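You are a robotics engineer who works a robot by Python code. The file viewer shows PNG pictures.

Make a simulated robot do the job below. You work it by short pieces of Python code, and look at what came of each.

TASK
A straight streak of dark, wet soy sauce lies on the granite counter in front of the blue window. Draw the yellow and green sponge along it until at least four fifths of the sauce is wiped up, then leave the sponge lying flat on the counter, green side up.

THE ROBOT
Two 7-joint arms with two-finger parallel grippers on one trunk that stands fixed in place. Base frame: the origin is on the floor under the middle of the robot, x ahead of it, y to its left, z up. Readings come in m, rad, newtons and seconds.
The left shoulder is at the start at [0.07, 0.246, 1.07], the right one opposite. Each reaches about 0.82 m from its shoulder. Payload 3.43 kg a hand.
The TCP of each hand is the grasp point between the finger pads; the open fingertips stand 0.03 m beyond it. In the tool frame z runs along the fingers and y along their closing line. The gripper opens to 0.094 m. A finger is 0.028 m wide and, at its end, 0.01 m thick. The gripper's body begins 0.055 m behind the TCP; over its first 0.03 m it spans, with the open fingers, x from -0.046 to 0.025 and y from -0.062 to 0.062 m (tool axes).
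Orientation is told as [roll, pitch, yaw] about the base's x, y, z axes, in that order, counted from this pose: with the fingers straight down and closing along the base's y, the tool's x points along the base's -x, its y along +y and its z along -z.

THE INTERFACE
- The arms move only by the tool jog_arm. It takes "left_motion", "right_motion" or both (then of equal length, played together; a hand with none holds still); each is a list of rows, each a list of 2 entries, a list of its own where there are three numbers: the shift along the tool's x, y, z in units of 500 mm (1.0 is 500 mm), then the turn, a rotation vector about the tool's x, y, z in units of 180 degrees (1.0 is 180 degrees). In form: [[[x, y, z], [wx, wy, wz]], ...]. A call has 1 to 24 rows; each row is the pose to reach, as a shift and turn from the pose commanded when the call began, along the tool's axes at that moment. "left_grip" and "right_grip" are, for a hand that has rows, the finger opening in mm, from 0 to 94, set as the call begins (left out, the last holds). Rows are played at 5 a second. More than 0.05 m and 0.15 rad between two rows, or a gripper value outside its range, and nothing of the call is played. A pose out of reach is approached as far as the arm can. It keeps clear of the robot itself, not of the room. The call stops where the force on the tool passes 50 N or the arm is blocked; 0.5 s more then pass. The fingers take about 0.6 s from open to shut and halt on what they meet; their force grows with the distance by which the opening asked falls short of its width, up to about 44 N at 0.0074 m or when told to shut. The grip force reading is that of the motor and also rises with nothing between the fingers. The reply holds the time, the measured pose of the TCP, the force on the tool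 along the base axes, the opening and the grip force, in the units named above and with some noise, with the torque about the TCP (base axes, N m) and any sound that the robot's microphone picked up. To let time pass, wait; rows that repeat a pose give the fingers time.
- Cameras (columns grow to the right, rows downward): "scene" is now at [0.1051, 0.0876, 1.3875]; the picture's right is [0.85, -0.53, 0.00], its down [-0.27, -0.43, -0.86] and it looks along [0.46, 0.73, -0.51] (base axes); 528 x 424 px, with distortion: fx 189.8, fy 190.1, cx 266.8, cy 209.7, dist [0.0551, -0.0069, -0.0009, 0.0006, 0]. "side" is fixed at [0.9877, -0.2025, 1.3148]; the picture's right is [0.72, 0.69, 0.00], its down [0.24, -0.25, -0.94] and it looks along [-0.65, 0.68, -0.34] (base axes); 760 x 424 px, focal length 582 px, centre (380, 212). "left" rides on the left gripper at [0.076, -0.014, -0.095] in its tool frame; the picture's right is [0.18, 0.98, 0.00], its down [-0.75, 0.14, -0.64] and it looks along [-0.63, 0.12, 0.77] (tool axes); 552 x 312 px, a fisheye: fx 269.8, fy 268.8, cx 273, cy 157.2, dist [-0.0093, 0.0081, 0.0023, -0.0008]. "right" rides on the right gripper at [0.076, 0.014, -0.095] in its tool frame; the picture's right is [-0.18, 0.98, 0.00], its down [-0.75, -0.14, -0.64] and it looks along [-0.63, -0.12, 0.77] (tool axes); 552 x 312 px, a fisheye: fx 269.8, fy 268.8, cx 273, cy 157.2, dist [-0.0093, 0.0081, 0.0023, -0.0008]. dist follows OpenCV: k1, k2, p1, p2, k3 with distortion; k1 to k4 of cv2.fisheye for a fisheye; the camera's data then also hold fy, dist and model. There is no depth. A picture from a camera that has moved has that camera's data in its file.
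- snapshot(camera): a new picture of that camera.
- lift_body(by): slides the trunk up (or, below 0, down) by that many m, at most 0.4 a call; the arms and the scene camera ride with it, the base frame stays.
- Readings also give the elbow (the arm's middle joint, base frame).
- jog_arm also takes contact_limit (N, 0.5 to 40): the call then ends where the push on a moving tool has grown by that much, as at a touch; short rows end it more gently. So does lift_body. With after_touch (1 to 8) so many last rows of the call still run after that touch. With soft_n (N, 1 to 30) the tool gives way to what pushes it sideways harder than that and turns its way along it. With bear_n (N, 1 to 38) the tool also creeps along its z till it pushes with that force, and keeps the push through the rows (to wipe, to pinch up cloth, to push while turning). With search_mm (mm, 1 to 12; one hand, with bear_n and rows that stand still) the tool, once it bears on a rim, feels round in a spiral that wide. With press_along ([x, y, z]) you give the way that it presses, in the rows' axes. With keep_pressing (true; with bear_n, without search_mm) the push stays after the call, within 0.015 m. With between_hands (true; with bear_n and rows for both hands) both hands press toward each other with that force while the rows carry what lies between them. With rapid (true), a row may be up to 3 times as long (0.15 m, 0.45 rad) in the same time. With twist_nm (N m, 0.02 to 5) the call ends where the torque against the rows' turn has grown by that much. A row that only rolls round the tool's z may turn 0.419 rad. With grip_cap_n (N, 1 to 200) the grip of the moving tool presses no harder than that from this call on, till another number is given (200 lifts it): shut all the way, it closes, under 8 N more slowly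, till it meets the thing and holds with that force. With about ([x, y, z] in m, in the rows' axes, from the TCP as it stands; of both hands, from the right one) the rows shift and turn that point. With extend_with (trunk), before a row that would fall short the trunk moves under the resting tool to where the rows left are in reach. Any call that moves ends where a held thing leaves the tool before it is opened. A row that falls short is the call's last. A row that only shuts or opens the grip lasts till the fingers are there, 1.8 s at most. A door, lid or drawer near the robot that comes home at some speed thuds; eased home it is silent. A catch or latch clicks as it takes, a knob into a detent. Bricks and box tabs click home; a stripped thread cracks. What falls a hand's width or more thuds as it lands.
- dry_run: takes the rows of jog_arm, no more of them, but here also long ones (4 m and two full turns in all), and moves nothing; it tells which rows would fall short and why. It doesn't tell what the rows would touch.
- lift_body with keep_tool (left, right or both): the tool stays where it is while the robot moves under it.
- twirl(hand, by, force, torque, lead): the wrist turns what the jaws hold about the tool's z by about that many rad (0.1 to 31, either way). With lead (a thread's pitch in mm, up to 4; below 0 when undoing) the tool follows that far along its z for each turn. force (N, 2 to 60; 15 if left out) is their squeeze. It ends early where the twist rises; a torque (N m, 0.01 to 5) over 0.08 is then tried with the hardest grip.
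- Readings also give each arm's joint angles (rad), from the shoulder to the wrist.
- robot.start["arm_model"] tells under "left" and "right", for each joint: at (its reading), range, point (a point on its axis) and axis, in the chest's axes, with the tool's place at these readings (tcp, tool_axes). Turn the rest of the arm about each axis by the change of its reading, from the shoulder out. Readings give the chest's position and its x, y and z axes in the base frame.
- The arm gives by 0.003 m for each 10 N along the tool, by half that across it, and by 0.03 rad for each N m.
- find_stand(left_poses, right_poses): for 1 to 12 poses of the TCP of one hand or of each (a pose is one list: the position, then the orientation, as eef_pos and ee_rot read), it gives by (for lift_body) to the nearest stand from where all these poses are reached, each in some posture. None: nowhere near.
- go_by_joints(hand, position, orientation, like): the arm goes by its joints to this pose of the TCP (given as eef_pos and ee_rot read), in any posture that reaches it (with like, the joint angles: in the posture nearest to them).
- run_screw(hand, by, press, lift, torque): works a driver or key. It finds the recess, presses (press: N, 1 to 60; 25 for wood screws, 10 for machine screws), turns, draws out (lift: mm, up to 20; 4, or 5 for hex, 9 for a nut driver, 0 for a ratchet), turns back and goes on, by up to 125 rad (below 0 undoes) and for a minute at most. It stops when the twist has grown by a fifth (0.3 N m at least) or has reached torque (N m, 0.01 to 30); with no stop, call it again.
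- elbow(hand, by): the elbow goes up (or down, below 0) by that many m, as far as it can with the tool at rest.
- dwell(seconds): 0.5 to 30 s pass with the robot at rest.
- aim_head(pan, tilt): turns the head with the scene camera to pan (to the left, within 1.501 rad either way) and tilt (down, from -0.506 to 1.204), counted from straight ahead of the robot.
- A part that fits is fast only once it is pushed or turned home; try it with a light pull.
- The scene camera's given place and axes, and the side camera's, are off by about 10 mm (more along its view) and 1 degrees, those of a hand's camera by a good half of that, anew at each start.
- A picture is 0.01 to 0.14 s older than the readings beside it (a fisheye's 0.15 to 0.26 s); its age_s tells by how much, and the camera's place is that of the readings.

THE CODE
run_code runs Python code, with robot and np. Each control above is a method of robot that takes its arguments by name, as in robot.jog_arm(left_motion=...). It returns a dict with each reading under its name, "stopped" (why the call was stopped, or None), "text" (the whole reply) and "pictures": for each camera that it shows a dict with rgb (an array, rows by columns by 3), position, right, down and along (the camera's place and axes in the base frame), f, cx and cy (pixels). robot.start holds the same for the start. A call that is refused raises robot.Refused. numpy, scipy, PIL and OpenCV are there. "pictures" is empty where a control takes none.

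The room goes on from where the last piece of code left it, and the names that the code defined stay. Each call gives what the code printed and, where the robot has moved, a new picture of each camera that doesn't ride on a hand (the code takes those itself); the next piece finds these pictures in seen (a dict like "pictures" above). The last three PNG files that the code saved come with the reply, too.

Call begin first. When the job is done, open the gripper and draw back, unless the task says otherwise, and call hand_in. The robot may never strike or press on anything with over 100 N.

Request:
begin()

```text
The code runs in /workdir/runs/start0.
t: 0.0
left_eef_pos: [0.3839, 0.4441, 1.1107]
left_ee_rot: [0.0, 0.001, 0.001]
left_wrist_force: [-0.6, -0.6, 0.0]
left_ft_torque: [-0.02, 0.0, 0.01]
left_opening: 0.0941
left_grasp_force: 0.2
left_joint angles: [2.96, -0.18, -0.742, 1.796, 0.737, -1.597, -0.311]
left_elbow: [0.1402, 0.2155, 1.3489]
right_eef_pos: [0.4196, 0.0573, 1.1674]
right_ee_rot: [0.0, 0.0, 0.002]
right_wrist_force: [-0.1, -0.6, 0.4]
right_ft_torque: [0.03, 0.02, -0.03]
right_opening: 0.0941
right_grasp_force: 0.0
right_joint angles: [2.505, 0.03, 1.236, 1.225, 1.831, 2.07, -2.758]
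right_elbow: [0.2516, -0.2276, 1.2966]
trunk travel left (down, up): [-0.65, 0.19]
chest position: [0.0012, -0.0002, 1.0697]
chest axes: [[1.0, 0.0004, -0.0001], [-0.0004, 1.0, -0.0001], [0.0001, 0.0001, 1.0]]
head pan, tilt: [1.009, 0.534]
at 0 s; pictures: scene, side
```

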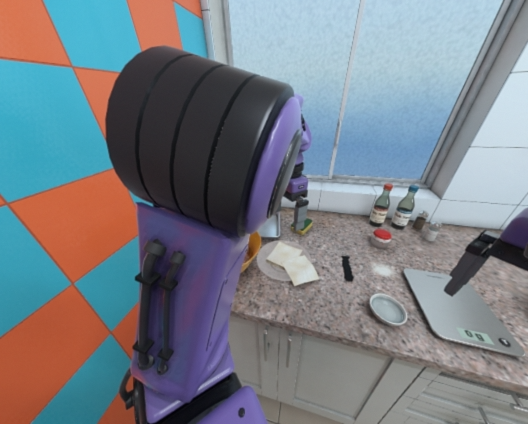

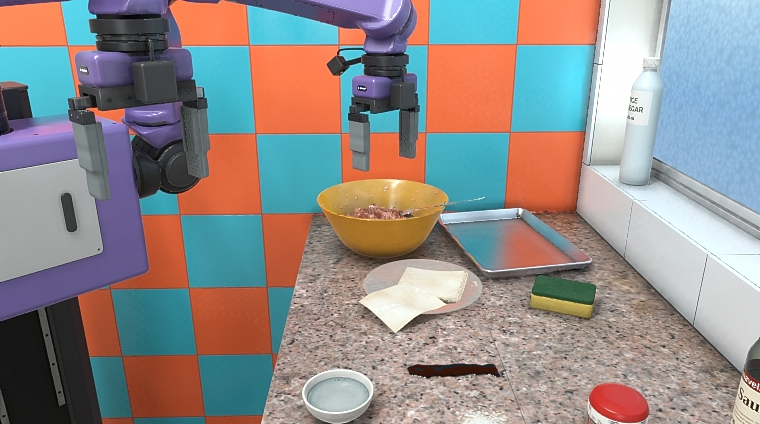

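```python
import numpy as np, cv2
from PIL import Image
print(robot.start.keys())
for k,v in robot.start['pictures'].items():
    print(k,{a:b for a,b in v.items() if a!='rgb'})
def save(p,name,s=2,crop=None):
    im=p['rgb']
    if crop: im=im[crop[1]:crop[3],crop[0]:crop[2]]
    Image.fromarray(im).resize((int(im.shape[1]*s),int(im.shape[0]*s)),Image.LANCZOS).save(name)
L=robot.snapshot(camera='left'); R=robot.snapshot(camera='right')
print(L.keys())
print(L['text'])
l0=L['pictures']['left']; r0=R['pictures']['right']
print({a:b for a,b in l0.items() if a!='rgb'})
save(l0,'l.png');save(r0,'r.png');save(robot.start['pictures']['side'],'s.png',3,(260,160,760,424))
print(robot.start['arm_model'])
```

```text
dict_keys(['stopped', 'text', 't', 'left_eef_pos', 'left_ee_rot', 'left_wrist_force', 'left_ft_torque', 'left_opening', 'left_grasp_force', 'left_joint angles', 'left_elbow', 'right_eef_pos', 'right_ee_rot', 'right_wrist_force', 'right_ft_torque', 'right_opening', 'right_grasp_force', 'right_joint angles', 'right_elbow', 'trunk travel left (down, up)', 'chest position', 'chest axes', 'head pan, tilt', 'pictures', 'arm_model'])
scene {'position': array([0.1051, 0.0876, 1.3875]), 'right': array([ 0.8466, -0.5322,  0.    ]), 'down': array([-0.2709, -0.4308, -0.8608]), 'along': array([ 0.4581,  0.7288, -0.5089]), 'f': 189.8, 'cx': 266.8, 'cy': 209.7, 'fy': 190.1, 'dist': array([ 0.0551, -0.0069, -0.0009,  0.0006,  0.    ]), 'model': 'radial', 'age_s': 0.107}
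right {'position': array([0.345 , 0.0719, 1.2623]), 'right': array([1.835e-01, 9.830e-01, 4.000e-04]), 'down': array([ 0.7536, -0.1409,  0.6421]), 'along': array([ 0.6312, -0.1175, -0.7667]), 'f': 269.8, 'cx': 273.0, 'cy': 157.2, 'fy': 268.8, 'dist': array([-0.0093,  0.0081,  0.0023, -0.0008]), 'model': 'fisheye', 'age_s': 0.171}
left {'position': array([0.3096, 0.4292, 1.2048]), 'right': array([-1.861e-01,  9.826e-01,  3.000e-04]), 'down': array([0.7528, 0.1423, 0.6427]), 'along': array([ 0.6314,  0.1198, -0.7661]), 'f': 269.8, 'cx': 273.0, 'cy': 157.2, 'fy': 268.8, 'dist': array([-0.0093,  0.0081,  0.0023, -0.0008]), 'model': 'fisheye', 'age_s': 0.206}
side {'position': array([ 0.9877, -0.2025,  1.3148]), 'right': array([0.7246, 0.6892, 0.    ]), 'down': array([ 0.2359, -0.248 , -0.9396]), 'along': array([-0.6476,  0.6808, -0.3423]), 'f': 582.5, 'cx': 380.0, 'cy': 212.0, 'age_s': 0.107}
dict_keys(['stopped', 'text', 'taken', 'pictures'])
taken
{'position': array([0.3096, 0.4292, 1.2048]), 'right': array([-1.861e-01,  9.826e-01,  3.000e-04]), 'down': array([0.7528, 0.1423, 0.6427]), 'along': array([ 0.6314,  0.1198, -0.7661]), 'f': 269.8, 'cx': 273.0, 'cy': 157.2, 'fy': 268.8, 'dist': array([-0.0093,  0.0081,  0.0023, -0.0008]), 'model': 'fisheye', 'age_s': 0.206}
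{'left': {'at': [2.96008, -0.18012, -0.74211, 1.79629, 0.73635, -1.59698, -0.31137], 'range': [[-1.15192, 2.96706], [-0.40143, 2.56563], [-2.56563, 2.56563], [0.03491, 2.51327], [-2.86234, 2.86234], [-2.86234, 2.86234], [-3.00197, 3.00197]], 'point': [[0.0699, 0.1769, 0.0001], [0.0699, 0.2461, 0.0001], [0.0853, 0.2306, 0.0842], [0.1434, 0.214, 0.2799], [0.2272, 0.2869, 0.2832], [0.3837, 0.4434, 0.2309], [0.3837, 0.4434, 0.1759]], 'axis': [[0.0, -1.0, -0.0001], [-0.9836, 0.0, 0.1804], [-0.1775, 0.1792, -0.9677], [-0.641, 0.7251, 0.2519], [-0.6882, -0.6882, 0.2298], [0.2647, -0.8245, 0.5001], [-0.0007, -0.0003, 1.0]], 'slides': [False, False, False, False, False, False, False], 'tcp': [0.3838, 0.4434, 0.0409], 'tool_axes': [[-1.0, 0.0002, -0.0007], [0.0002, 1.0, 0.0003], [0.0007, 0.0003, -1.0]]}, 'right': {'at': [2.50385, 0.03002, 1.23657, 1.22592, 1.83068, 2.06996, -2.75779], 'range': [[-1.15192, 2.96706], [-0.40143, 2.56563], [-2.56563, 2.56563], [0.03491, 2.51327], [-2.86234, 2.86234], [-2.86234, 2.86234], [-3.00197, 3.00197]], 'point': [[0.0699, -0.1772, 0.0001], [0.0699, -0.2464, 0.0], [0.1216, -0.249, 0.0698], [0.2505, -0.2271, 0.2275], [0.3141, -0.1434, 0.2633], [0.4199, 0.0564, 0.2881], [0.4199, 0.0564, 0.2331]], 'axis': [[0.0, -1.0, -0.0001], [0.8035, 0.0001, -0.5953], [0.5951, -0.0301, 0.8031], [-0.7531, 0.3279, 0.5703], [0.4651, 0.8785, 0.1092], [-0.3243, 0.8031, -0.4998], [0.0, 0.0004, -1.0]], 'slides': [False, False, False, False, False, False, False], 'tcp': [0.4199, 0.0565, 0.0981], 'tool_axes': [[-1.0, 0.0, 0.0], [0.0, 1.0, 0.0004], [0.0, 0.0004, -1.0]]}}
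at 0 s; pictures: l.png, r.png, s.png
```

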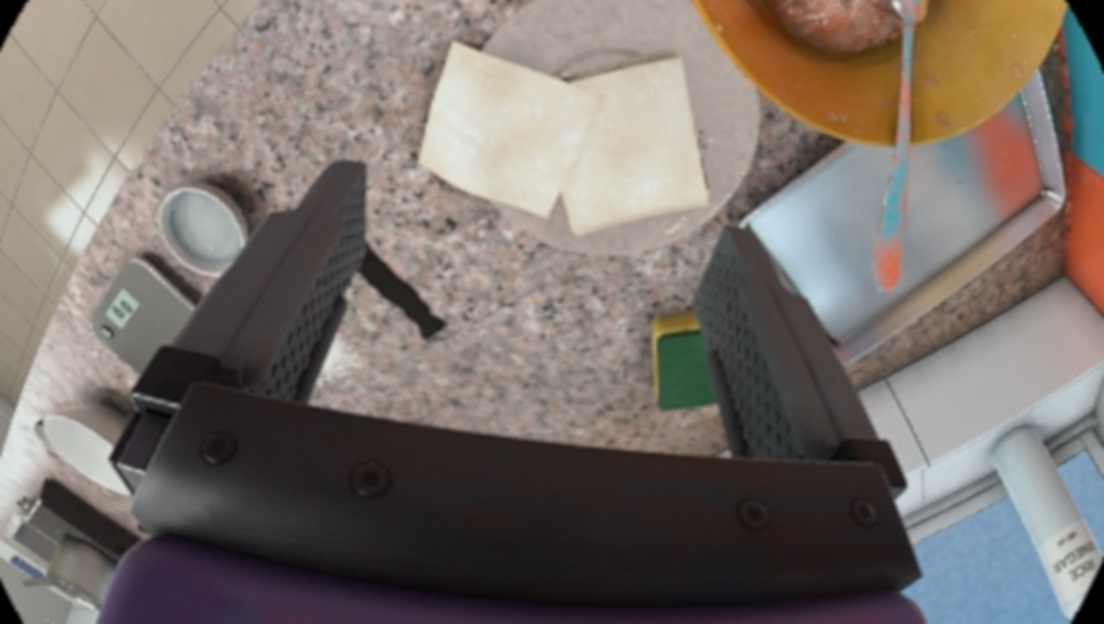

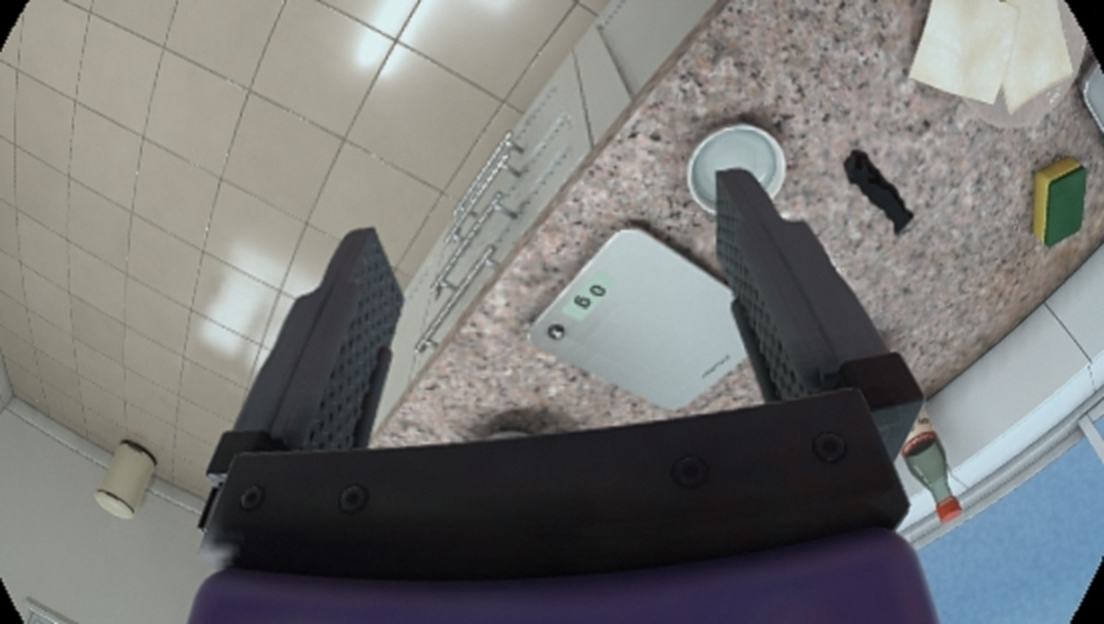

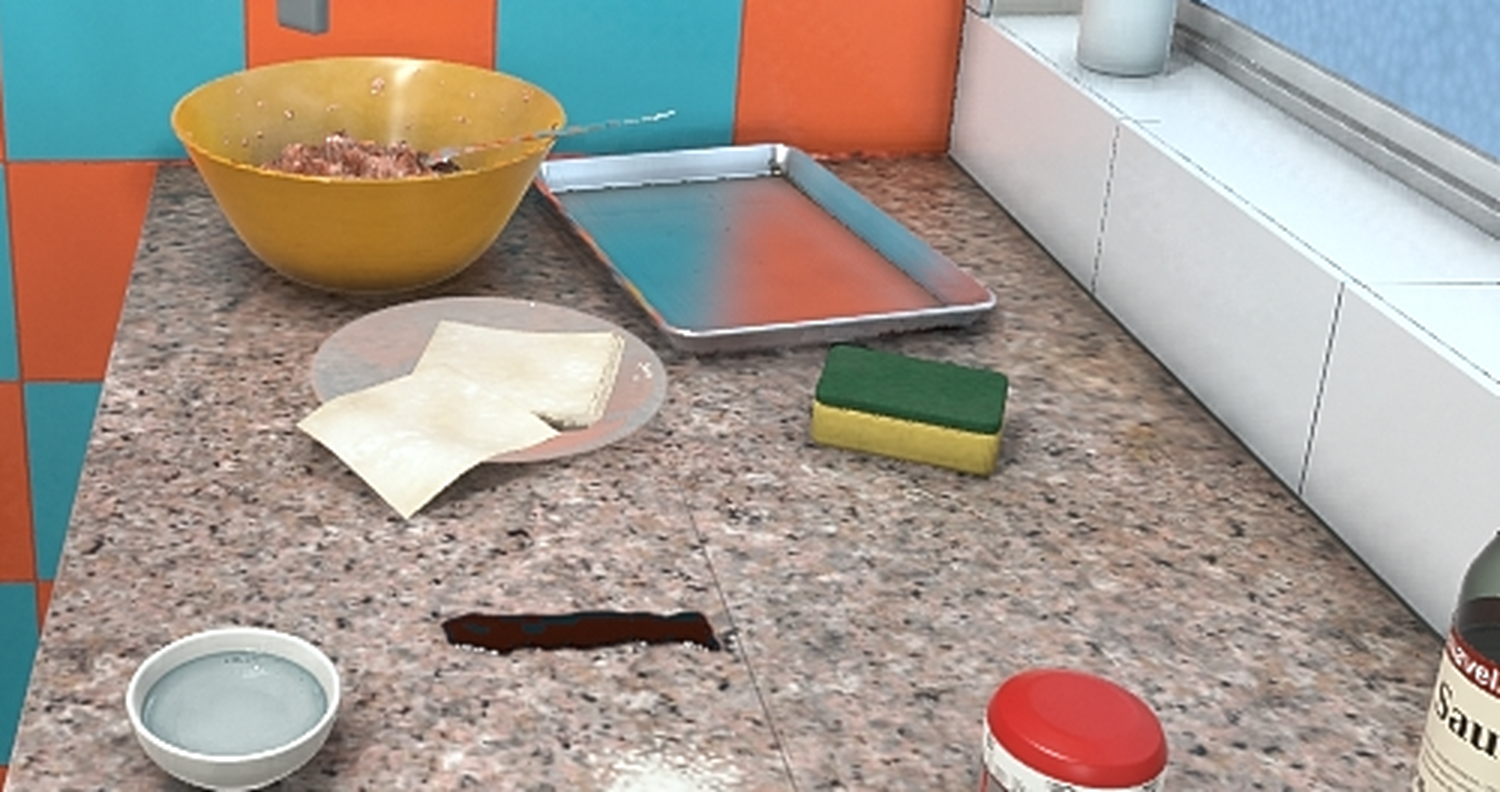

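```python
def ray(p,u,v):
    fy=p.get('fy',p['f'])
    K=np.array([[p['f'],0,p['cx']],[0,fy,p['cy']],[0,0,1.]])
    pt=np.array([[[u,v]]],float)
    m=p.get('model')
    if m=='fisheye': x,y=cv2.fisheye.undistortPoints(pt,K,np.array(p['dist']))[0,0]
    elif m=='radial': x,y=cv2.undistortPoints(pt,K,np.array(p['dist']))[0,0]
    else: x,y=(u-p['cx'])/p['f'],(v-p['cy'])/fy
    d=x*np.array(p['right'])+y*np.array(p['down'])+np.array(p['along'])
    return np.array(p['position']),d/np.linalg.norm(d)
def onz(p,u,v,z):
    o,d=ray(p,u,v); return o+d*(z-o[2])/d[2]
def tri(obs):
    A=np.zeros((3,3));b=np.zeros(3);rs=[ray(*o) for o in obs]
    for o,d in rs:
        M=np.eye(3)-np.outer(d,d);A+=M;b+=M@o
    X=np.linalg.solve(A,b)
    return X,[round(float(np.linalg.norm(np.cross(X-o,d))),4) for o,d in rs]
def proj(p,X):
    X=np.atleast_2d(X)-np.array(p['position'])
    C=np.stack([X@p['right'],X@p['down'],X@p['along']],1)
    fy=p.get('fy',p['f'])
    K=np.array([[p['f'],0,p['cx']],[0,fy,p['cy']],[0,0,1.]])
    m=p.get('model')
    if m=='fisheye': return cv2.fisheye.projectPoints(C[None].astype(float),np.zeros(3),np.zeros(3),K,np.array(p['dist']))[0][0]
    return cv2.projectPoints(C.astype(float),np.zeros(3),np.zeros(3),K,np.array(p.get('dist',np.zeros(5))))[0][:,0]
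np.set_printoptions(precision=4,suppress=True)
s0=robot.start['pictures']['side']; c0=robot.start['pictures']['scene']
S=lambda u,v:(s0,260+u/3,160+v/3)
H=lambda p,u,v:(p,u/2,v/2)
print('streak far end',tri([S(712,632),H(l0,436,330),H(r0,906,226),(c0,346,256)]))
print('streak near end',tri([S(446,632),H(r0,854,156),(c0,349,281)]))
print('wrapper corner',tri([S(407,517),H(l0,420,162),H(r0,910,75)]))
print('wrapper corner',tri([S(298,426),H(l0,454,42)]))
print('sponge top near-left',tri([S(815,398),H(l0,658,335),H(r0,1050,182)]))
print('sponge top near-right',tri([S(1001,433),H(l0,660,410),H(r0,1047,246)]))
print('sponge top far-left',tri([S(832,346),H(r0,1084,166)]))
print('sponge top far-right',tri([S(1008,375),H(r0,1081,230)]))
save(c0,'c.png',4,(230,160,528,380))
```

```text
streak far end (array([0.6441, 0.3902, 0.8496]), [0.005, 0.0042, 0.0086, 0.0129])
streak near end (array([0.5583, 0.3092, 0.8519]), [0.0075, 0.0102, 0.0095])
wrapper corner (array([0.4772, 0.3697, 0.8456]), [0.0034, 0.0027, 0.0045])
wrapper corner (array([0.385 , 0.3832, 0.8532]), [0.0006, 0.0006])
sponge top near-left (array([0.5849, 0.5786, 0.8717]), [0.0032, 0.0033, 0.0039])
sponge top near-right (array([0.6743, 0.6117, 0.873 ]), [0.0049, 0.0054, 0.0055])
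sponge top far-left (array([0.5624, 0.637 , 0.8725]), [0.0017, 0.0017])
sponge top far-right (array([0.6506, 0.6737, 0.8729]), [0.003, 0.003])
at 0 s; pictures: c.png
```

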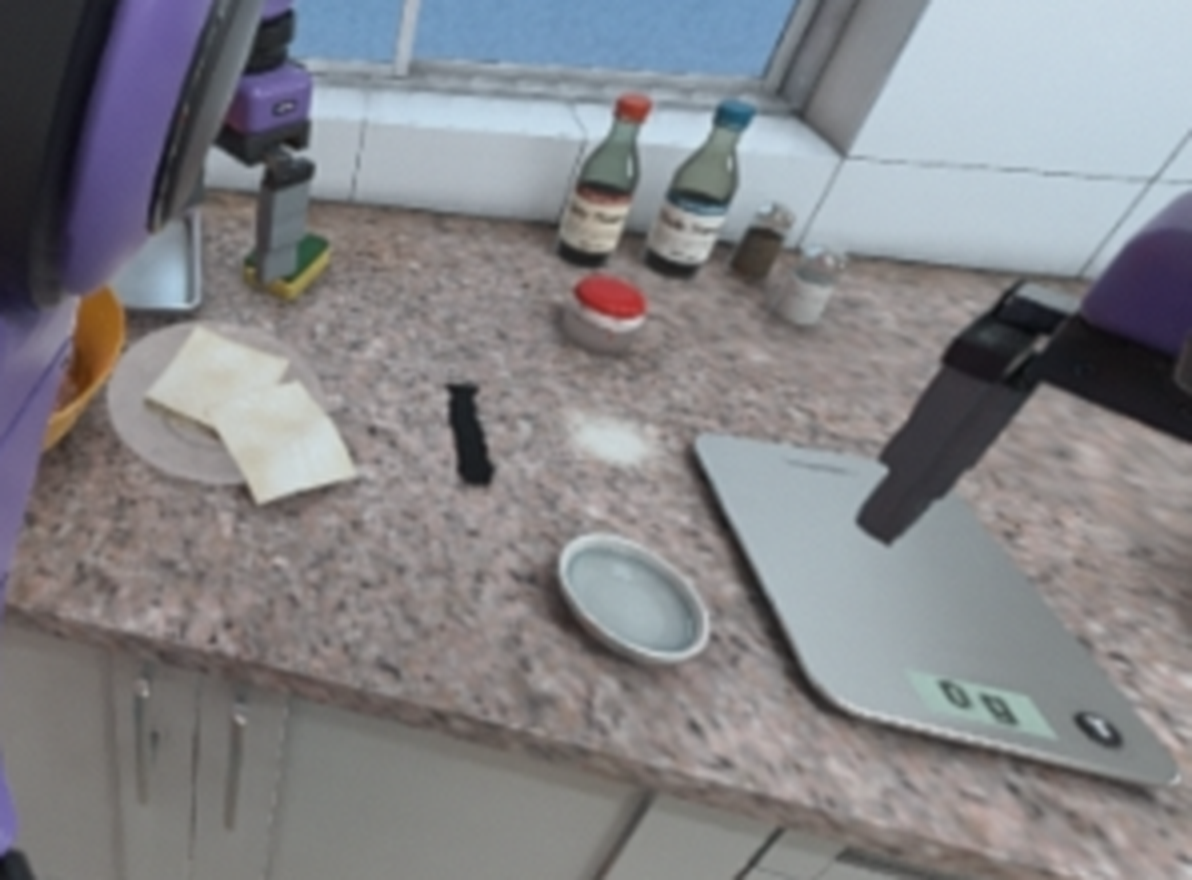

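```python
from scipy.spatial.transform import Rotation as Rot
def topdown(p,z,x0,x1,y0,y1,res=0.001,grid=0.05):
    xs=np.arange(x0,x1,res);ys=np.arange(y1,y0,-res)
    X,Y=np.meshgrid(xs,ys)
    P=np.stack([X.ravel(),Y.ravel(),np.full(X.size,z)],1)
    uv=proj(p,P).astype(np.float32)
    front=(P-p['position'])@p['along']>0.02
    uv[~front]=-10
    im=cv2.remap(np.ascontiguousarray(p['rgb']),uv[:,0].reshape(X.shape),uv[:,1].reshape(X.shape),cv2.INTER_CUBIC)
    if grid:
        for gx in np.arange(np.ceil(x0/grid)*grid,x1,grid):
            u=int(round((gx-x0)/res)); cv2.line(im,(u,0),(u,8),(255,255,0),1); cv2.putText(im,'%.2f'%gx,(u-14,20),0,0.35,(255,255,0),1)
            for gy in np.arange(np.ceil(y0/grid)*grid,y1,grid):
                v=int(round((y1-gy)/res)); cv2.drawMarker(im,(u,v),(0,255,255),0,5,1)
        for gy in np.arange(np.ceil(y0/grid)*grid,y1,grid):
            v=int(round((y1-gy)/res)); cv2.putText(im,'%.2f'%gy,(2,v+4),0,0.35,(255,255,0),1)
    return im
Image.fromarray(np.hstack([topdown(p,0.845,0.3,1.0,0.05,0.9) for p in (s0,c0)])).save('td.png')
print(tri([S(675,114),H(l0,887,290)]))
print(robot.find_stand(left_poses=[[0.618,0.625,0.885,0,0,0.37],[0.618,0.625,1.0,0,0,0.37],[0.52,0.27,0.885,0,0,0.75],[0.69,0.43,0.885,0,0,0.75]]))
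```

```text
(array([0.4349, 0.6596, 0.9788]), [0.004, 0.004])
{'stopped': None, 'text': 'by: None', 'by': None, 'pictures': {}}
at 0 s; pictures: scene, side, td.png
```

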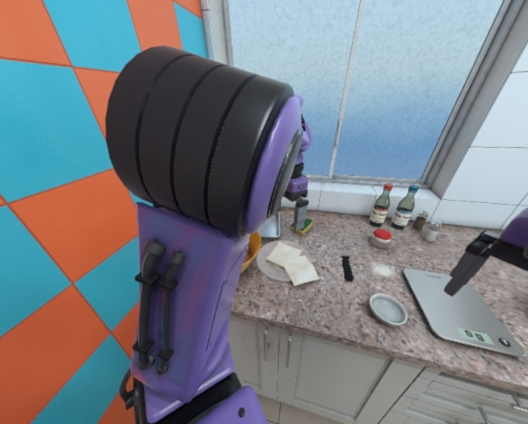

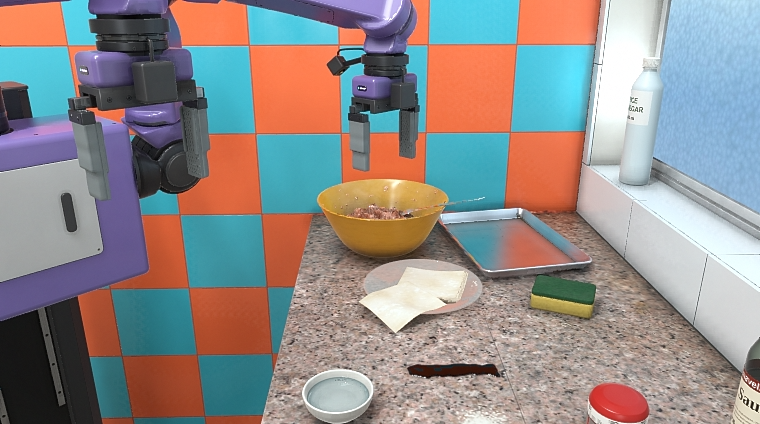

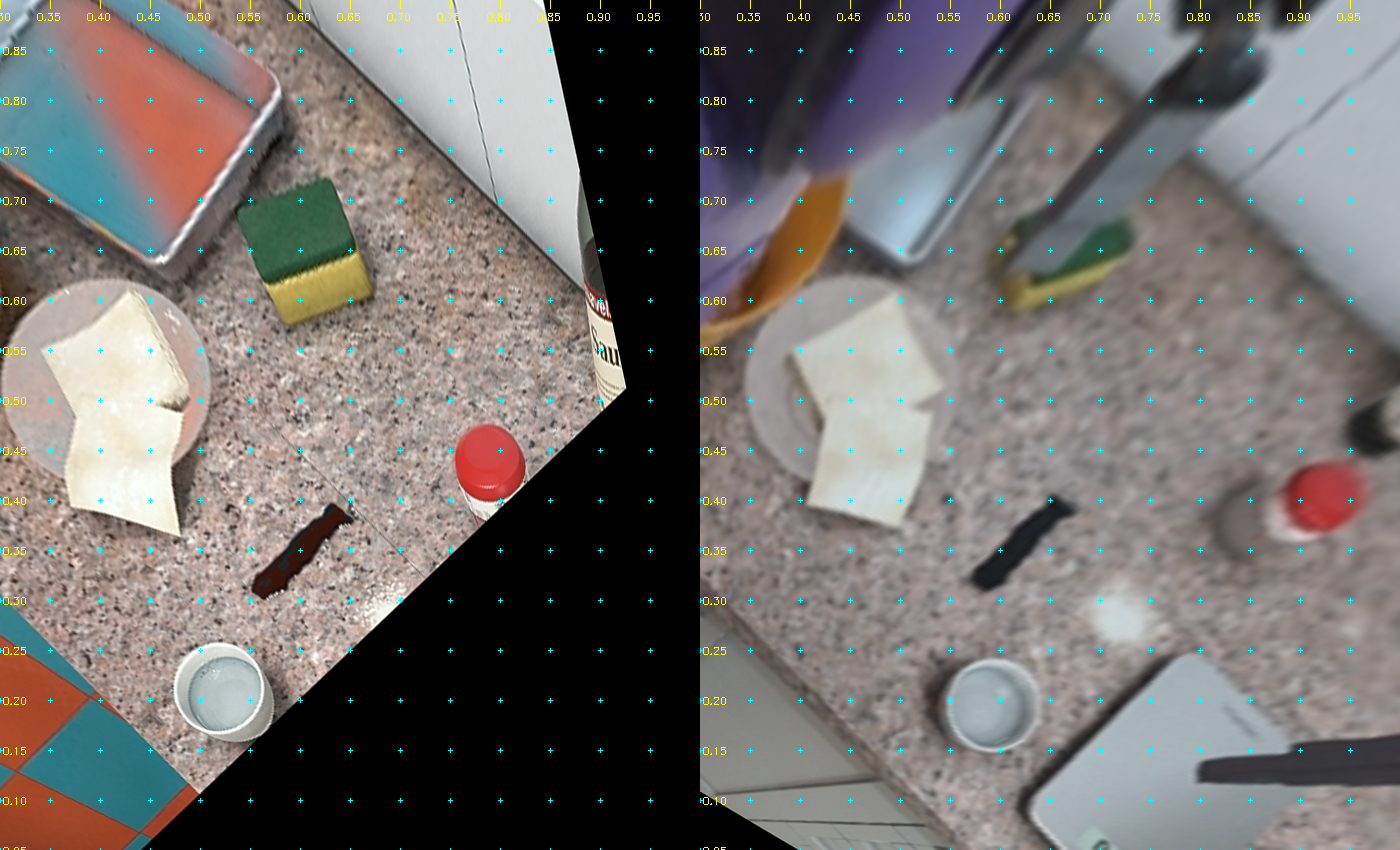

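```python
R0=np.diag([-1.,1,-1])
def Rm(rpy): return Rot.from_euler('xyz',rpy).as_matrix()@R0
d2r=np.pi/180
for t in (15,20,25,30,35):
    out=[]
    for P,y in (([0.612,0.623,0.885],21),([0.612,0.623,0.97],21),([0.53,0.285,0.885],43),([0.68,0.425,0.885],43)):
        out.append(robot.find_stand(left_poses=[P+[0,-t*d2r,y*d2r]])['by'])
    print(t,out)
state=dict(robot.start)
cmd={'left':(np.array(state['left_eef_pos']),Rm(state['left_ee_rot'])),'right':(np.array(state['right_eef_pos']),Rm(state['right_ee_rot']))}
def row(hand,P,R):
    p0,Q0=cmd[hand]
    return [list(Q0.T@(np.array(P)-p0)/0.5),list(Rot.from_matrix(Q0.T@R).as_rotvec()/np.pi)]
for t in (25,30):
    Rg=Rm([0,-t*d2r,21*d2r]);Rw=Rm([0,-t*d2r,43*d2r])
    r=robot.dry_run(left_motion=[row('left',[0.55,0.56,1.05],Rg),row('left',[0.612,0.623,0.97],Rg),row('left',[0.612,0.623,0.885],Rg),row('left',[0.612,0.623,0.95],Rg),row('left',[0.68,0.425,0.95],Rw),row('left',[0.68,0.425,0.885],Rw),row('left',[0.53,0.285,0.885],Rw)])
    print(t,r['text'])
```

```text
15 [None, None, 0.0, 0.0]
20 [None, None, 0.0, 0.0]
25 [0.0, 0.0, 0.0, 0.0]
30 [0.0, 0.0, 0.0, 0.0]
35 [0.0, 0.0, 0.0, 0.0]
25 left hand would fall short: row 7 (row 7: the arm would meet the robot's body; short by 0.098 m and 0.0 rad; another posture of the arm reaches the last pose; with extend_with the robot looks for a place from which the rows are in reach)
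30 left hand would fall short: row 7 (row 7: the arm would meet the robot's body; short by 0.132 m and 0.0 rad; another posture of the arm reaches the last pose; with extend_with the robot looks for a place from which the rows are in reach)
at 0 s; pictures: scene, side
```

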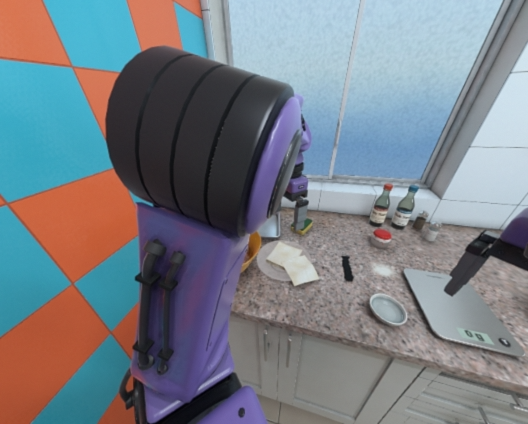

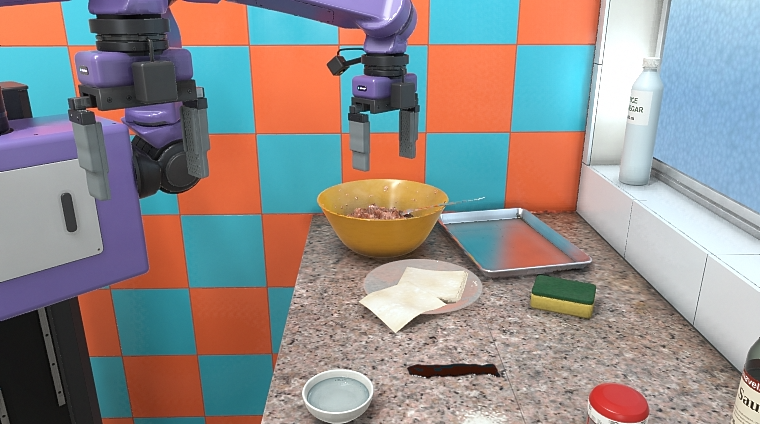

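```python
from scipy.spatial.transform import Slerp
def sync(hand,r):
    cmd[hand]=(np.array(r[hand+'_eef_pos']),Rm(r[hand+'_ee_rot']))
def brief(r,hand='left'):
    print('t',r['t'],'stopped',r['stopped'],'pos',r[hand+'_eef_pos'],'rot',np.round(np.array(r[hand+'_ee_rot'])/d2r,1),'F',r[hand+'_wrist_force'],'T',r[hand+'_ft_torque'],'open',r[hand+'_opening'],'gf',r[hand+'_grasp_force'],'elbow',r[hand+'_elbow'])
def path(hand,P,R=None,step=0.025,astep=0.08,hold=1):
    p0,Q0=cmd[hand]; R=Q0 if R is None else R; P=np.array(P,float)
    ang=np.linalg.norm(Rot.from_matrix(Q0.T@R).as_rotvec())
    n=int(max(1,np.ceil(np.linalg.norm(P-p0)/step),np.ceil(ang/astep)))
    sl=Slerp([0,1],Rot.from_matrix([Q0,R]))
    rows=[row(hand,p0+(P-p0)*k/n,sl(k/n).as_matrix()) for k in range(1,n+1)]
    return rows+[rows[-1]]*hold,P,R
def move(hand,P,R=None,step=0.025,astep=0.08,hold=1,grip=None,**kw):
    global state
    rows,P,R=path(hand,P,R,step,astep,hold)
    a={hand+'_motion':rows}
    if grip is not None: a[hand+'_grip']=grip
    r=robot.jog_arm(**a,**kw); state=r
    if r['stopped'] or 'bear_n' in kw or np.linalg.norm(np.array(r[hand+'_eef_pos'])-P)>0.006:
        print(r['text'])
        cmd[hand]=(np.array(r[hand+'_eef_pos']),Rm(r[hand+'_ee_rot']))
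    else: cmd[hand]=(P,R)
    brief(r,hand)
    return r
rows,_,_=path('right',[0.40,-0.18,1.17]); print(robot.dry_run(right_motion=rows)['text'])
r=move('right',[0.40,-0.18,1.17])
for t in (25,28):
    Rg=Rm([0,-t*d2r,21*d2r]);Rw=Rm([0,-t*d2r,43*d2r])
    r=robot.dry_run(left_motion=[row('left',[0.55,0.56,1.05],Rg),row('left',[0.612,0.623,0.97],Rg),row('left',[0.612,0.623,0.885],Rg),row('left',[0.612,0.623,0.95],Rg),row('left',[0.68,0.425,0.95],Rw),row('left',[0.68,0.425,0.885],Rw),row('left',[0.53,0.285,0.885],Rw)])
    print(t,r['text'])
```

```text
every row is in reach
t 3.6 stopped None pos [0.4009, -0.1787, 1.1686] rot [-0.1  0.3 -0.1] F [-0.3, 0.3, 0.0] T [-0.04, -0.01, 0.01] open 0.0941 gf 0.1 elbow [0.1868, -0.4242, 1.2692]
25 left hand would fall short: row 7 (row 7: the arm would meet the robot's body; short by 0.098 m and 0.0 rad; another posture of the arm reaches the last pose; with extend_with the robot looks for a place from which the rows are in reach)
28 left hand would fall short: row 7 (row 7: the arm would meet the robot's body; short by 0.117 m and 0.0 rad; another posture of the arm reaches the last pose; with extend_with the robot looks for a place from which the rows are in reach)
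at 4 s; pictures: scene, side
```

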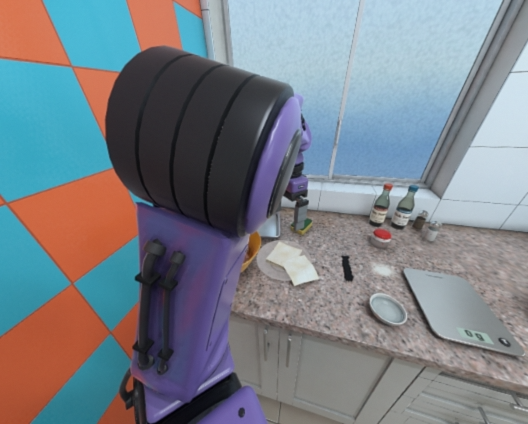

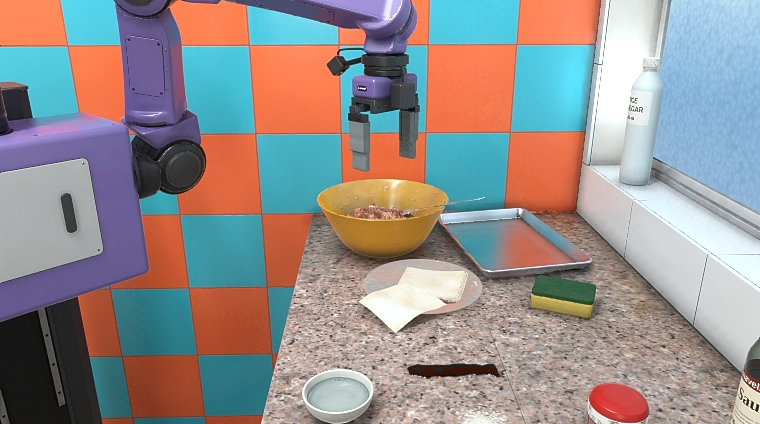

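```python
print(onz(s0,312,214,0.845),onz(s0,576,212,0.845))
Rg=Rm([0,-26*d2r,21*d2r])
rows,_,_=path('left',[0.56,0.56,1.04],Rg); print(robot.dry_run(left_motion=rows)['text'])
r=move('left',[0.56,0.56,1.04],Rg,step=0.015,astep=0.05)
print(r['left_joint angles'])
l1=robot.snapshot(camera='left')['pictures']['left']; save(l1,'l.png')
```

```text
[-0.0067  0.6126  0.845 ] [0.4335 1.0502 0.845 ]
every row is in reach
t 7.3 stopped None pos [0.56, 0.5584, 1.0377] rot [ -0.3 -26.1  20.9] F [-0.4, 0.0, -0.2] T [0.0, 0.0, 0.0] open 0.0941 gf 0.0 elbow [0.2521, 0.2979, 1.2889]
[2.524, 0.106, -0.766, 1.386, 0.901, -0.993, -0.337]
at 7 s; pictures: scene, side, l.png
```

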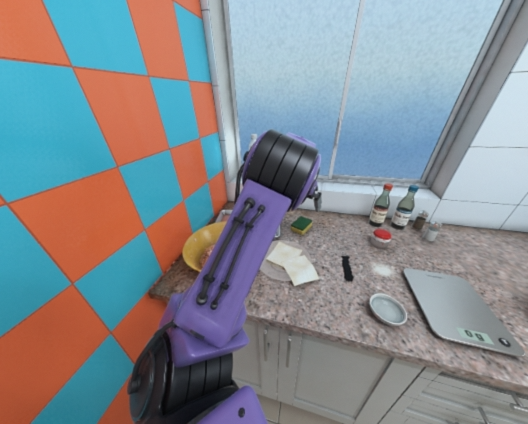

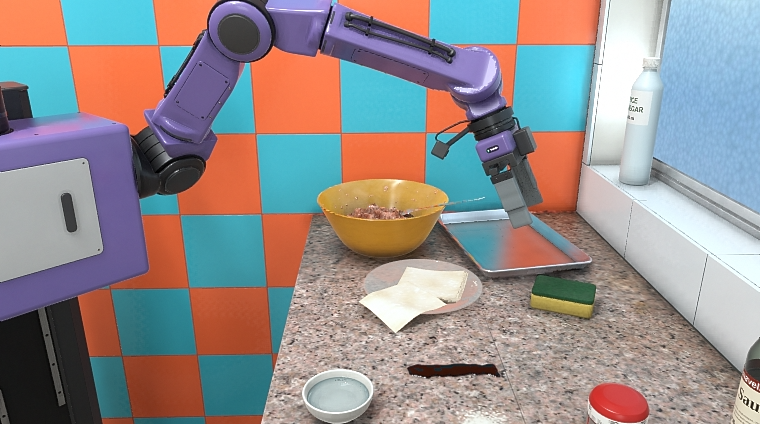

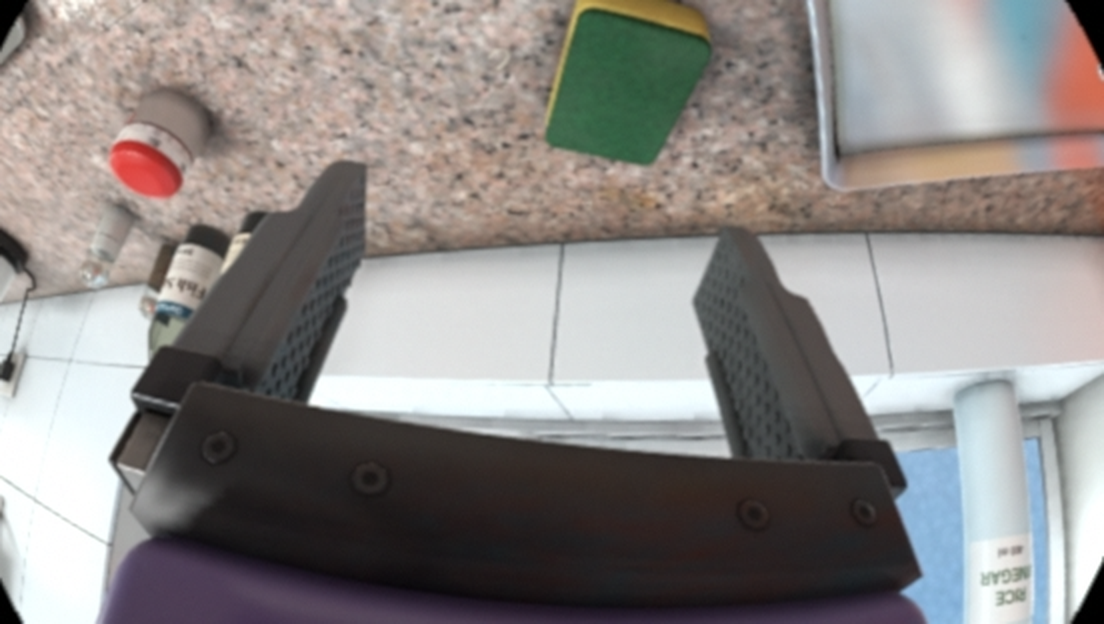

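```python
s1=seen['side']
for z in (0.872,0.876):
    print(z)
    for uv in ((576,6),(714,41),(653,167),(544,144)): print(onz(*H(l1,*uv),z))
print(tri([S(815,398),H(l0,658,335),H(l1,576,6)]))
print(tri([S(1001,433),H(l0,660,410),H(l1,544,144)]))
print(tri([S(832,346),H(l1,714,41)]))
print(tri([S(1008,375),H(l1,653,167)]))
Image.fromarray(np.hstack([topdown(p,0.874,0.52,0.72,0.53,0.73,res=0.0005,grid=0.02) for p in (s1,l1,l0)])).save('td.png')
AM=robot.start['arm_model']['left']
def fk(q,chest=None):
    chest=np.array(state['chest position']) if chest is None else chest
    R=np.eye(3);t=np.zeros(3);pts=[]
    for i in range(7):
        a=np.array(AM['axis'][i]);a/=np.linalg.norm(a);p=np.array(AM['point'][i])
        pts.append(R@p+t+chest)
        Ri=Rot.from_rotvec(a*(q[i]-AM['at'][i])).as_matrix()
        t=R@(p-Ri@p)+t;R=R@Ri
    return R@np.array(AM['tcp'])+t+chest,R@np.array(AM['tool_axes']).T,pts
q=np.array(state['left_joint angles']);P,Rr,pts=fk(q);print(P,Rot.from_matrix(Rr@R0).as_euler('xyz',degrees=True),pts[3])
from scipy.optimize import least_squares
rng=np.array(AM['range'])
def ik(P,R,q0,j2=None):
    def f(q):
        p,r,_=fk(q)
        e=list((p-P)*10)+list(Rot.from_matrix(R.T@r).as_rotvec()*2)
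        e+=[0.3*(q[1]-j2)] if j2 is not None else []
        return np.array(e+list(0.002*(q-q0)))
    s=least_squares(f,np.clip(q0,rng[:,0]+1e-3,rng[:,1]-1e-3),bounds=(rng[:,0],rng[:,1]))
    return s.x,np.linalg.norm(fk(s.x)[0]-P)
qq=q.copy()
for j2 in (0.1,0.3,0.5,0.7,0.9,1.1):
    qq,e=ik(cmd['left'][0],Rg,qq,j2);print(j2,qq,round(e,4),fk(qq)[2][3])
```

```text
0.872
[0.5852 0.5734 0.872 ]
[0.5617 0.6365 0.872 ]
[0.6552 0.6744 0.872 ]
[0.6778 0.6105 0.872 ]
0.876
[0.5829 0.5721 0.876 ]
[0.5599 0.6341 0.876 ]
[0.6517 0.6713 0.876 ]
[0.6738 0.6086 0.876 ]
(array([0.5868, 0.5756, 0.8712]), [0.0013, 0.0032, 0.002])
(array([0.6773, 0.6096, 0.8728]), [0.0039, 0.0039, 0.0006])
(array([0.562 , 0.6369, 0.8709]), [0.0003, 0.0003])
(array([0.6519, 0.6711, 0.8731]), [0.0022, 0.0022])
[0.5594 0.5572 1.039 ] [ -0.2348 -26.1998  20.882 ] [0.2523 0.2956 1.2902]
0.1 [ 2.507   0.1    -0.7848  1.3707  0.9265 -1.0124 -0.3362] 0.0 [0.2559 0.2943 1.2875]
0.3 [ 2.665   0.2999 -0.5372  1.3707  0.4008 -0.9068 -0.0906] 0.0 [0.2169 0.3446 1.2997]
0.5 [ 2.7657  0.4999 -0.3335  1.3706 -0.0536 -0.9224  0.1866] 0.0 [0.1871 0.3919 1.2914]
0.7 [ 2.8241  0.6999 -0.14    1.3706 -0.4149 -1.0247  0.4313] 0.0 [0.1656 0.4342 1.2683]
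0.9 [ 2.8337  0.9     0.0736  1.3706 -0.6894 -1.1841  0.624 ] 0.0 [0.1527 0.47   1.2338]
1.1 [ 2.7504  1.0999  0.3697  1.3706 -0.9043 -1.3865  0.7746] 0.0 [0.1487 0.4977 1.1893]
at 7 s; pictures: td.png
```

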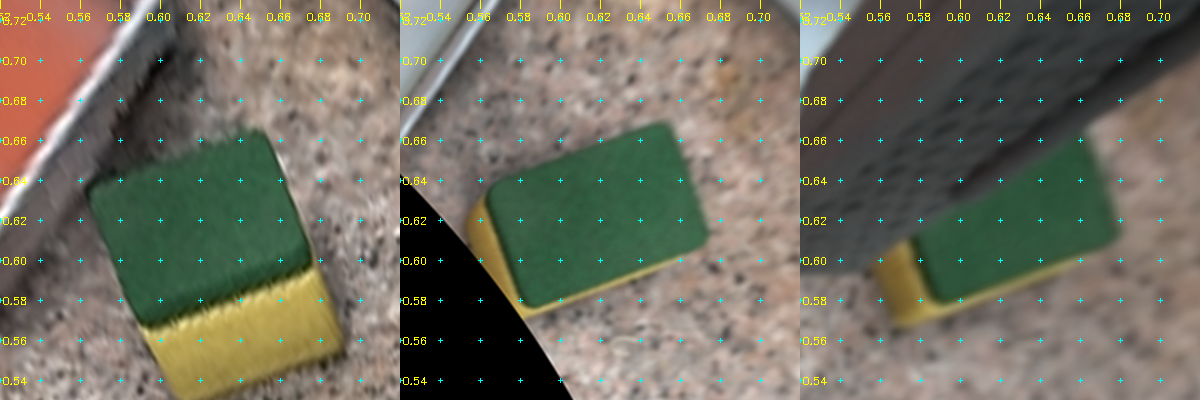

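```python
q=np.array(state['left_joint angles'])
qq=q.copy()
for j2 in (0.3,0.5,0.7): qq,e=ik(cmd['left'][0],Rg,qq,j2)
print([np.round(fk(q+(qq-q)*a)[0],3) for a in np.linspace(0,1,6)])
r=robot.go_by_joints(hand='left',position=list(cmd['left'][0]),orientation=[0,-26*d2r,21*d2r],like=list(qq));state=r
brief(r);print(r['left_joint angles'])
Rw=Rm([0,-26*d2r,43*d2r])
r=robot.dry_run(left_motion=[row('left',[0.607,0.618,0.95],Rg),row('left',[0.607,0.618,0.882],Rg),row('left',[0.607,0.618,0.95],Rg),row('left',[0.68,0.425,0.95],Rw),row('left',[0.68,0.425,0.882],Rw),row('left',[0.53,0.285,0.882],Rw),row('left',[0.53,0.285,0.95],Rw)])
print(r['text'])
```

```text
[array([0.559, 0.557, 1.039]), array([0.547, 0.556, 1.018]), array([0.541, 0.554, 1.008]), array([0.542, 0.553, 1.008]), array([0.549, 0.555, 1.018]), array([0.56, 0.56, 1.04])]
t 9.3 stopped None pos [0.5597, 0.5599, 1.0397] rot [  0.  -26.1  20.7] F [-0.1, 0.6, 0.7] T [-0.02, 0.03, 0.02] open 0.0941 gf 0.1 elbow [0.1683, 0.4313, 1.2723]
[2.824, 0.668, -0.173, 1.379, -0.368, -1.0, 0.394]
every row is in reach
at 9 s; pictures: scene, side
```

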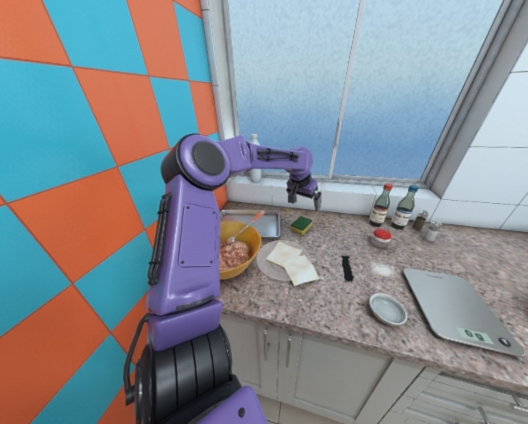

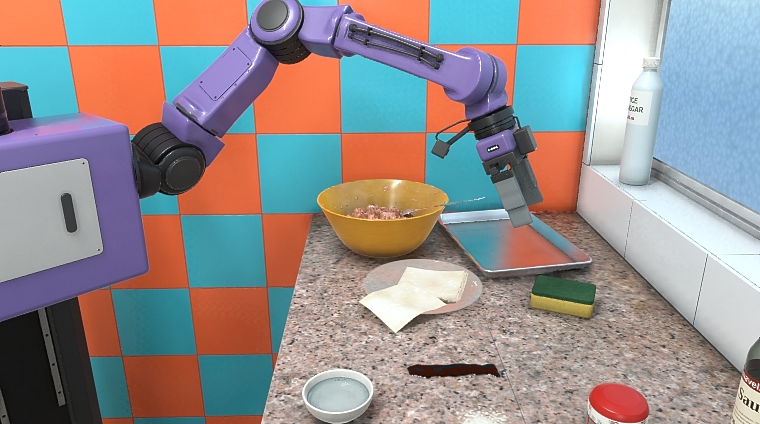

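```python
Rv=Rm([0,0,43*d2r])
rows,_,_=path('left',[0.57,0.32,1.0],Rv); print(robot.dry_run(left_motion=rows)['text'])
r=move('left',[0.57,0.32,1.0],Rv,step=0.02,astep=0.06)
l2=robot.snapshot(camera='left')['pictures']['left']; save(l2,'l.png')
Image.fromarray(np.hstack([topdown(p,0.843,0.44,0.80,0.14,0.50,res=0.0006,grid=0.04) for p in (s0,l2)])).save('td.png')
```

```text
every row is in reach
t 12.6 stopped None pos [0.5706, 0.3205, 0.9993] rot [ 0.   0.2 43. ] F [-0.2, -0.8, 0.2] T [-0.02, 0.05, -0.03] open 0.0941 gf 0.0 elbow [0.2486, 0.3134, 1.2894]
at 13 s; pictures: scene, side, l.png, td.png
```

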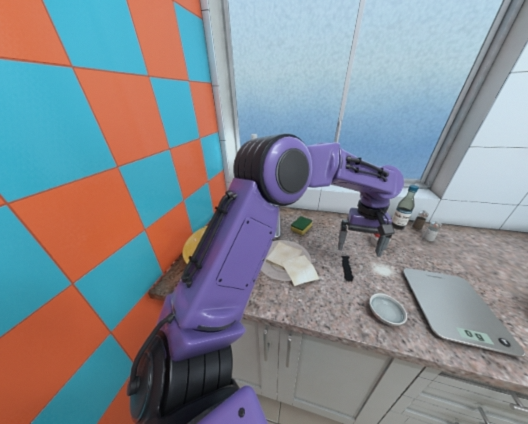

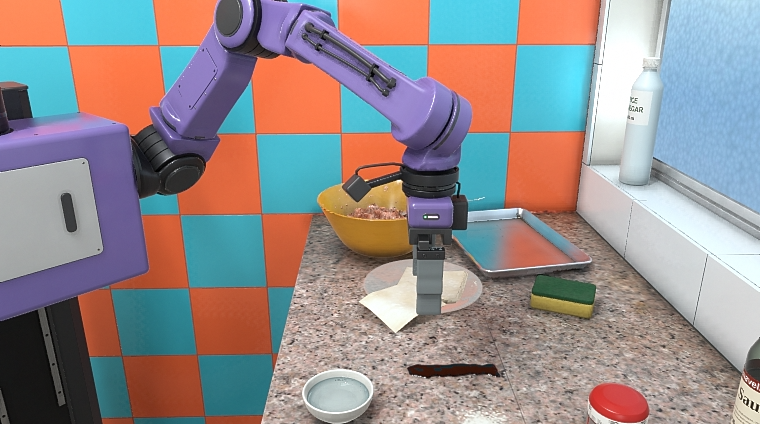

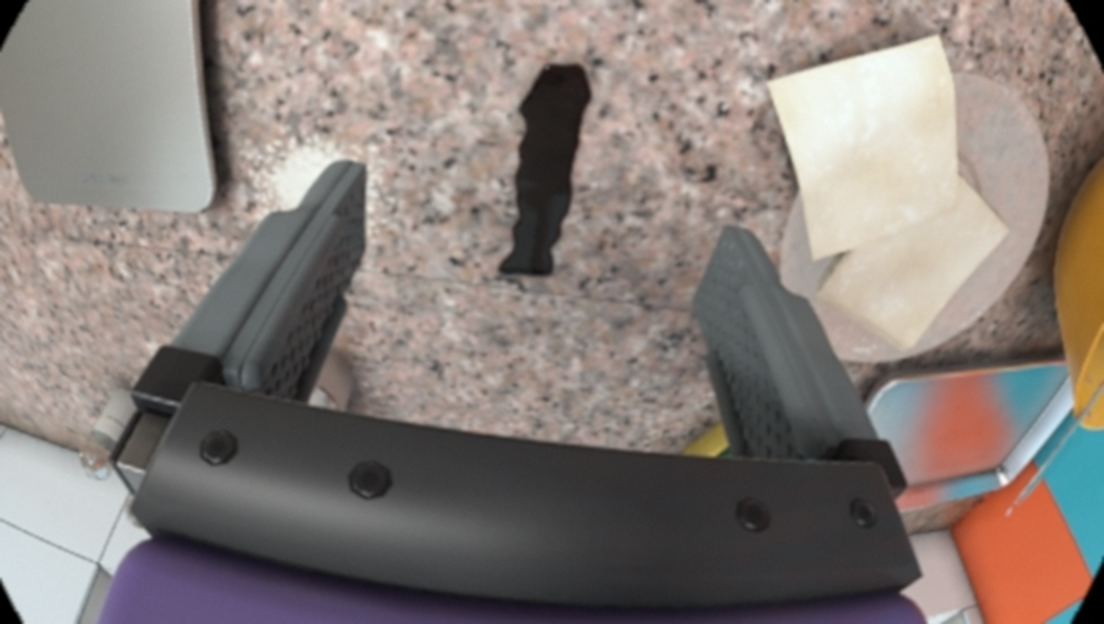

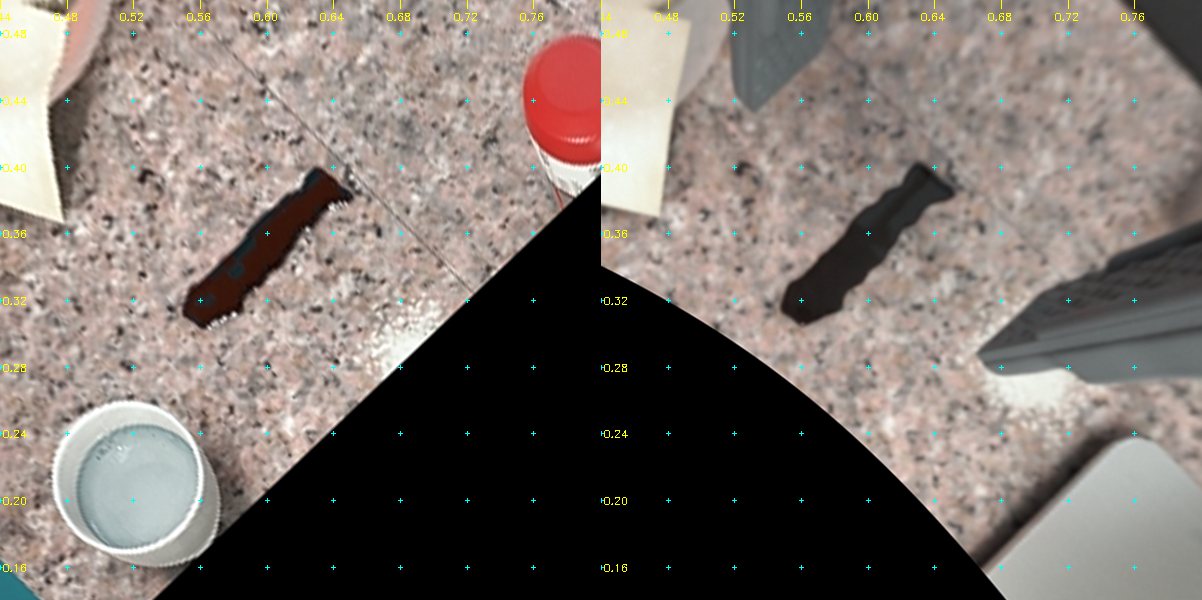

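```python
Rg=Rm([0,-26*d2r,21.5*d2r])
G=np.array([0.6106,0.6197,0.884])
rows,_,_=path('left',[0.59,0.60,0.99],Rg); print(robot.dry_run(left_motion=rows)['text'])
r=move('left',[0.59,0.60,0.99],Rg,step=0.02,astep=0.06)
r=move('left',G+[0,0,0.045],Rg,step=0.012)
print(r['left_joint angles'],r['chest position'])
l3=robot.snapshot(camera='left')['pictures']['left']; save(l3,'l.png')
s3=robot.snapshot(camera='side')['pictures']['side']; save(s3,'s.png',4,(420,150,680,350))
Image.fromarray(np.hstack([topdown(p,0.872,0.52,0.72,0.53,0.73,res=0.0005,grid=0.02) for p in (l1,l3)])).save('td.png')
```

```text
every row is in reach
t 16.3 stopped None pos [0.5904, 0.6013, 0.9902] rot [  0.1 -25.9  21.4] F [-0.1, -0.4, 0.0] T [0.05, 0.01, 0.0] open 0.0941 gf 0.0 elbow [0.2119, 0.4448, 1.2315]
t 18.1 stopped None pos [0.6107, 0.6203, 0.9292] rot [ -0.1 -25.9  21.4] F [0.3, -0.6, -0.7] T [0.04, 0.04, -0.01] open 0.0941 gf 0.1 elbow [0.2374, 0.4477, 1.1892]
[2.323, 0.775, 0.021, 0.997, -0.297, -0.901, 0.201] [-0.0001, -0.0015, 1.0696]
at 18 s; pictures: scene, side, l.png, s.png, td.png
```

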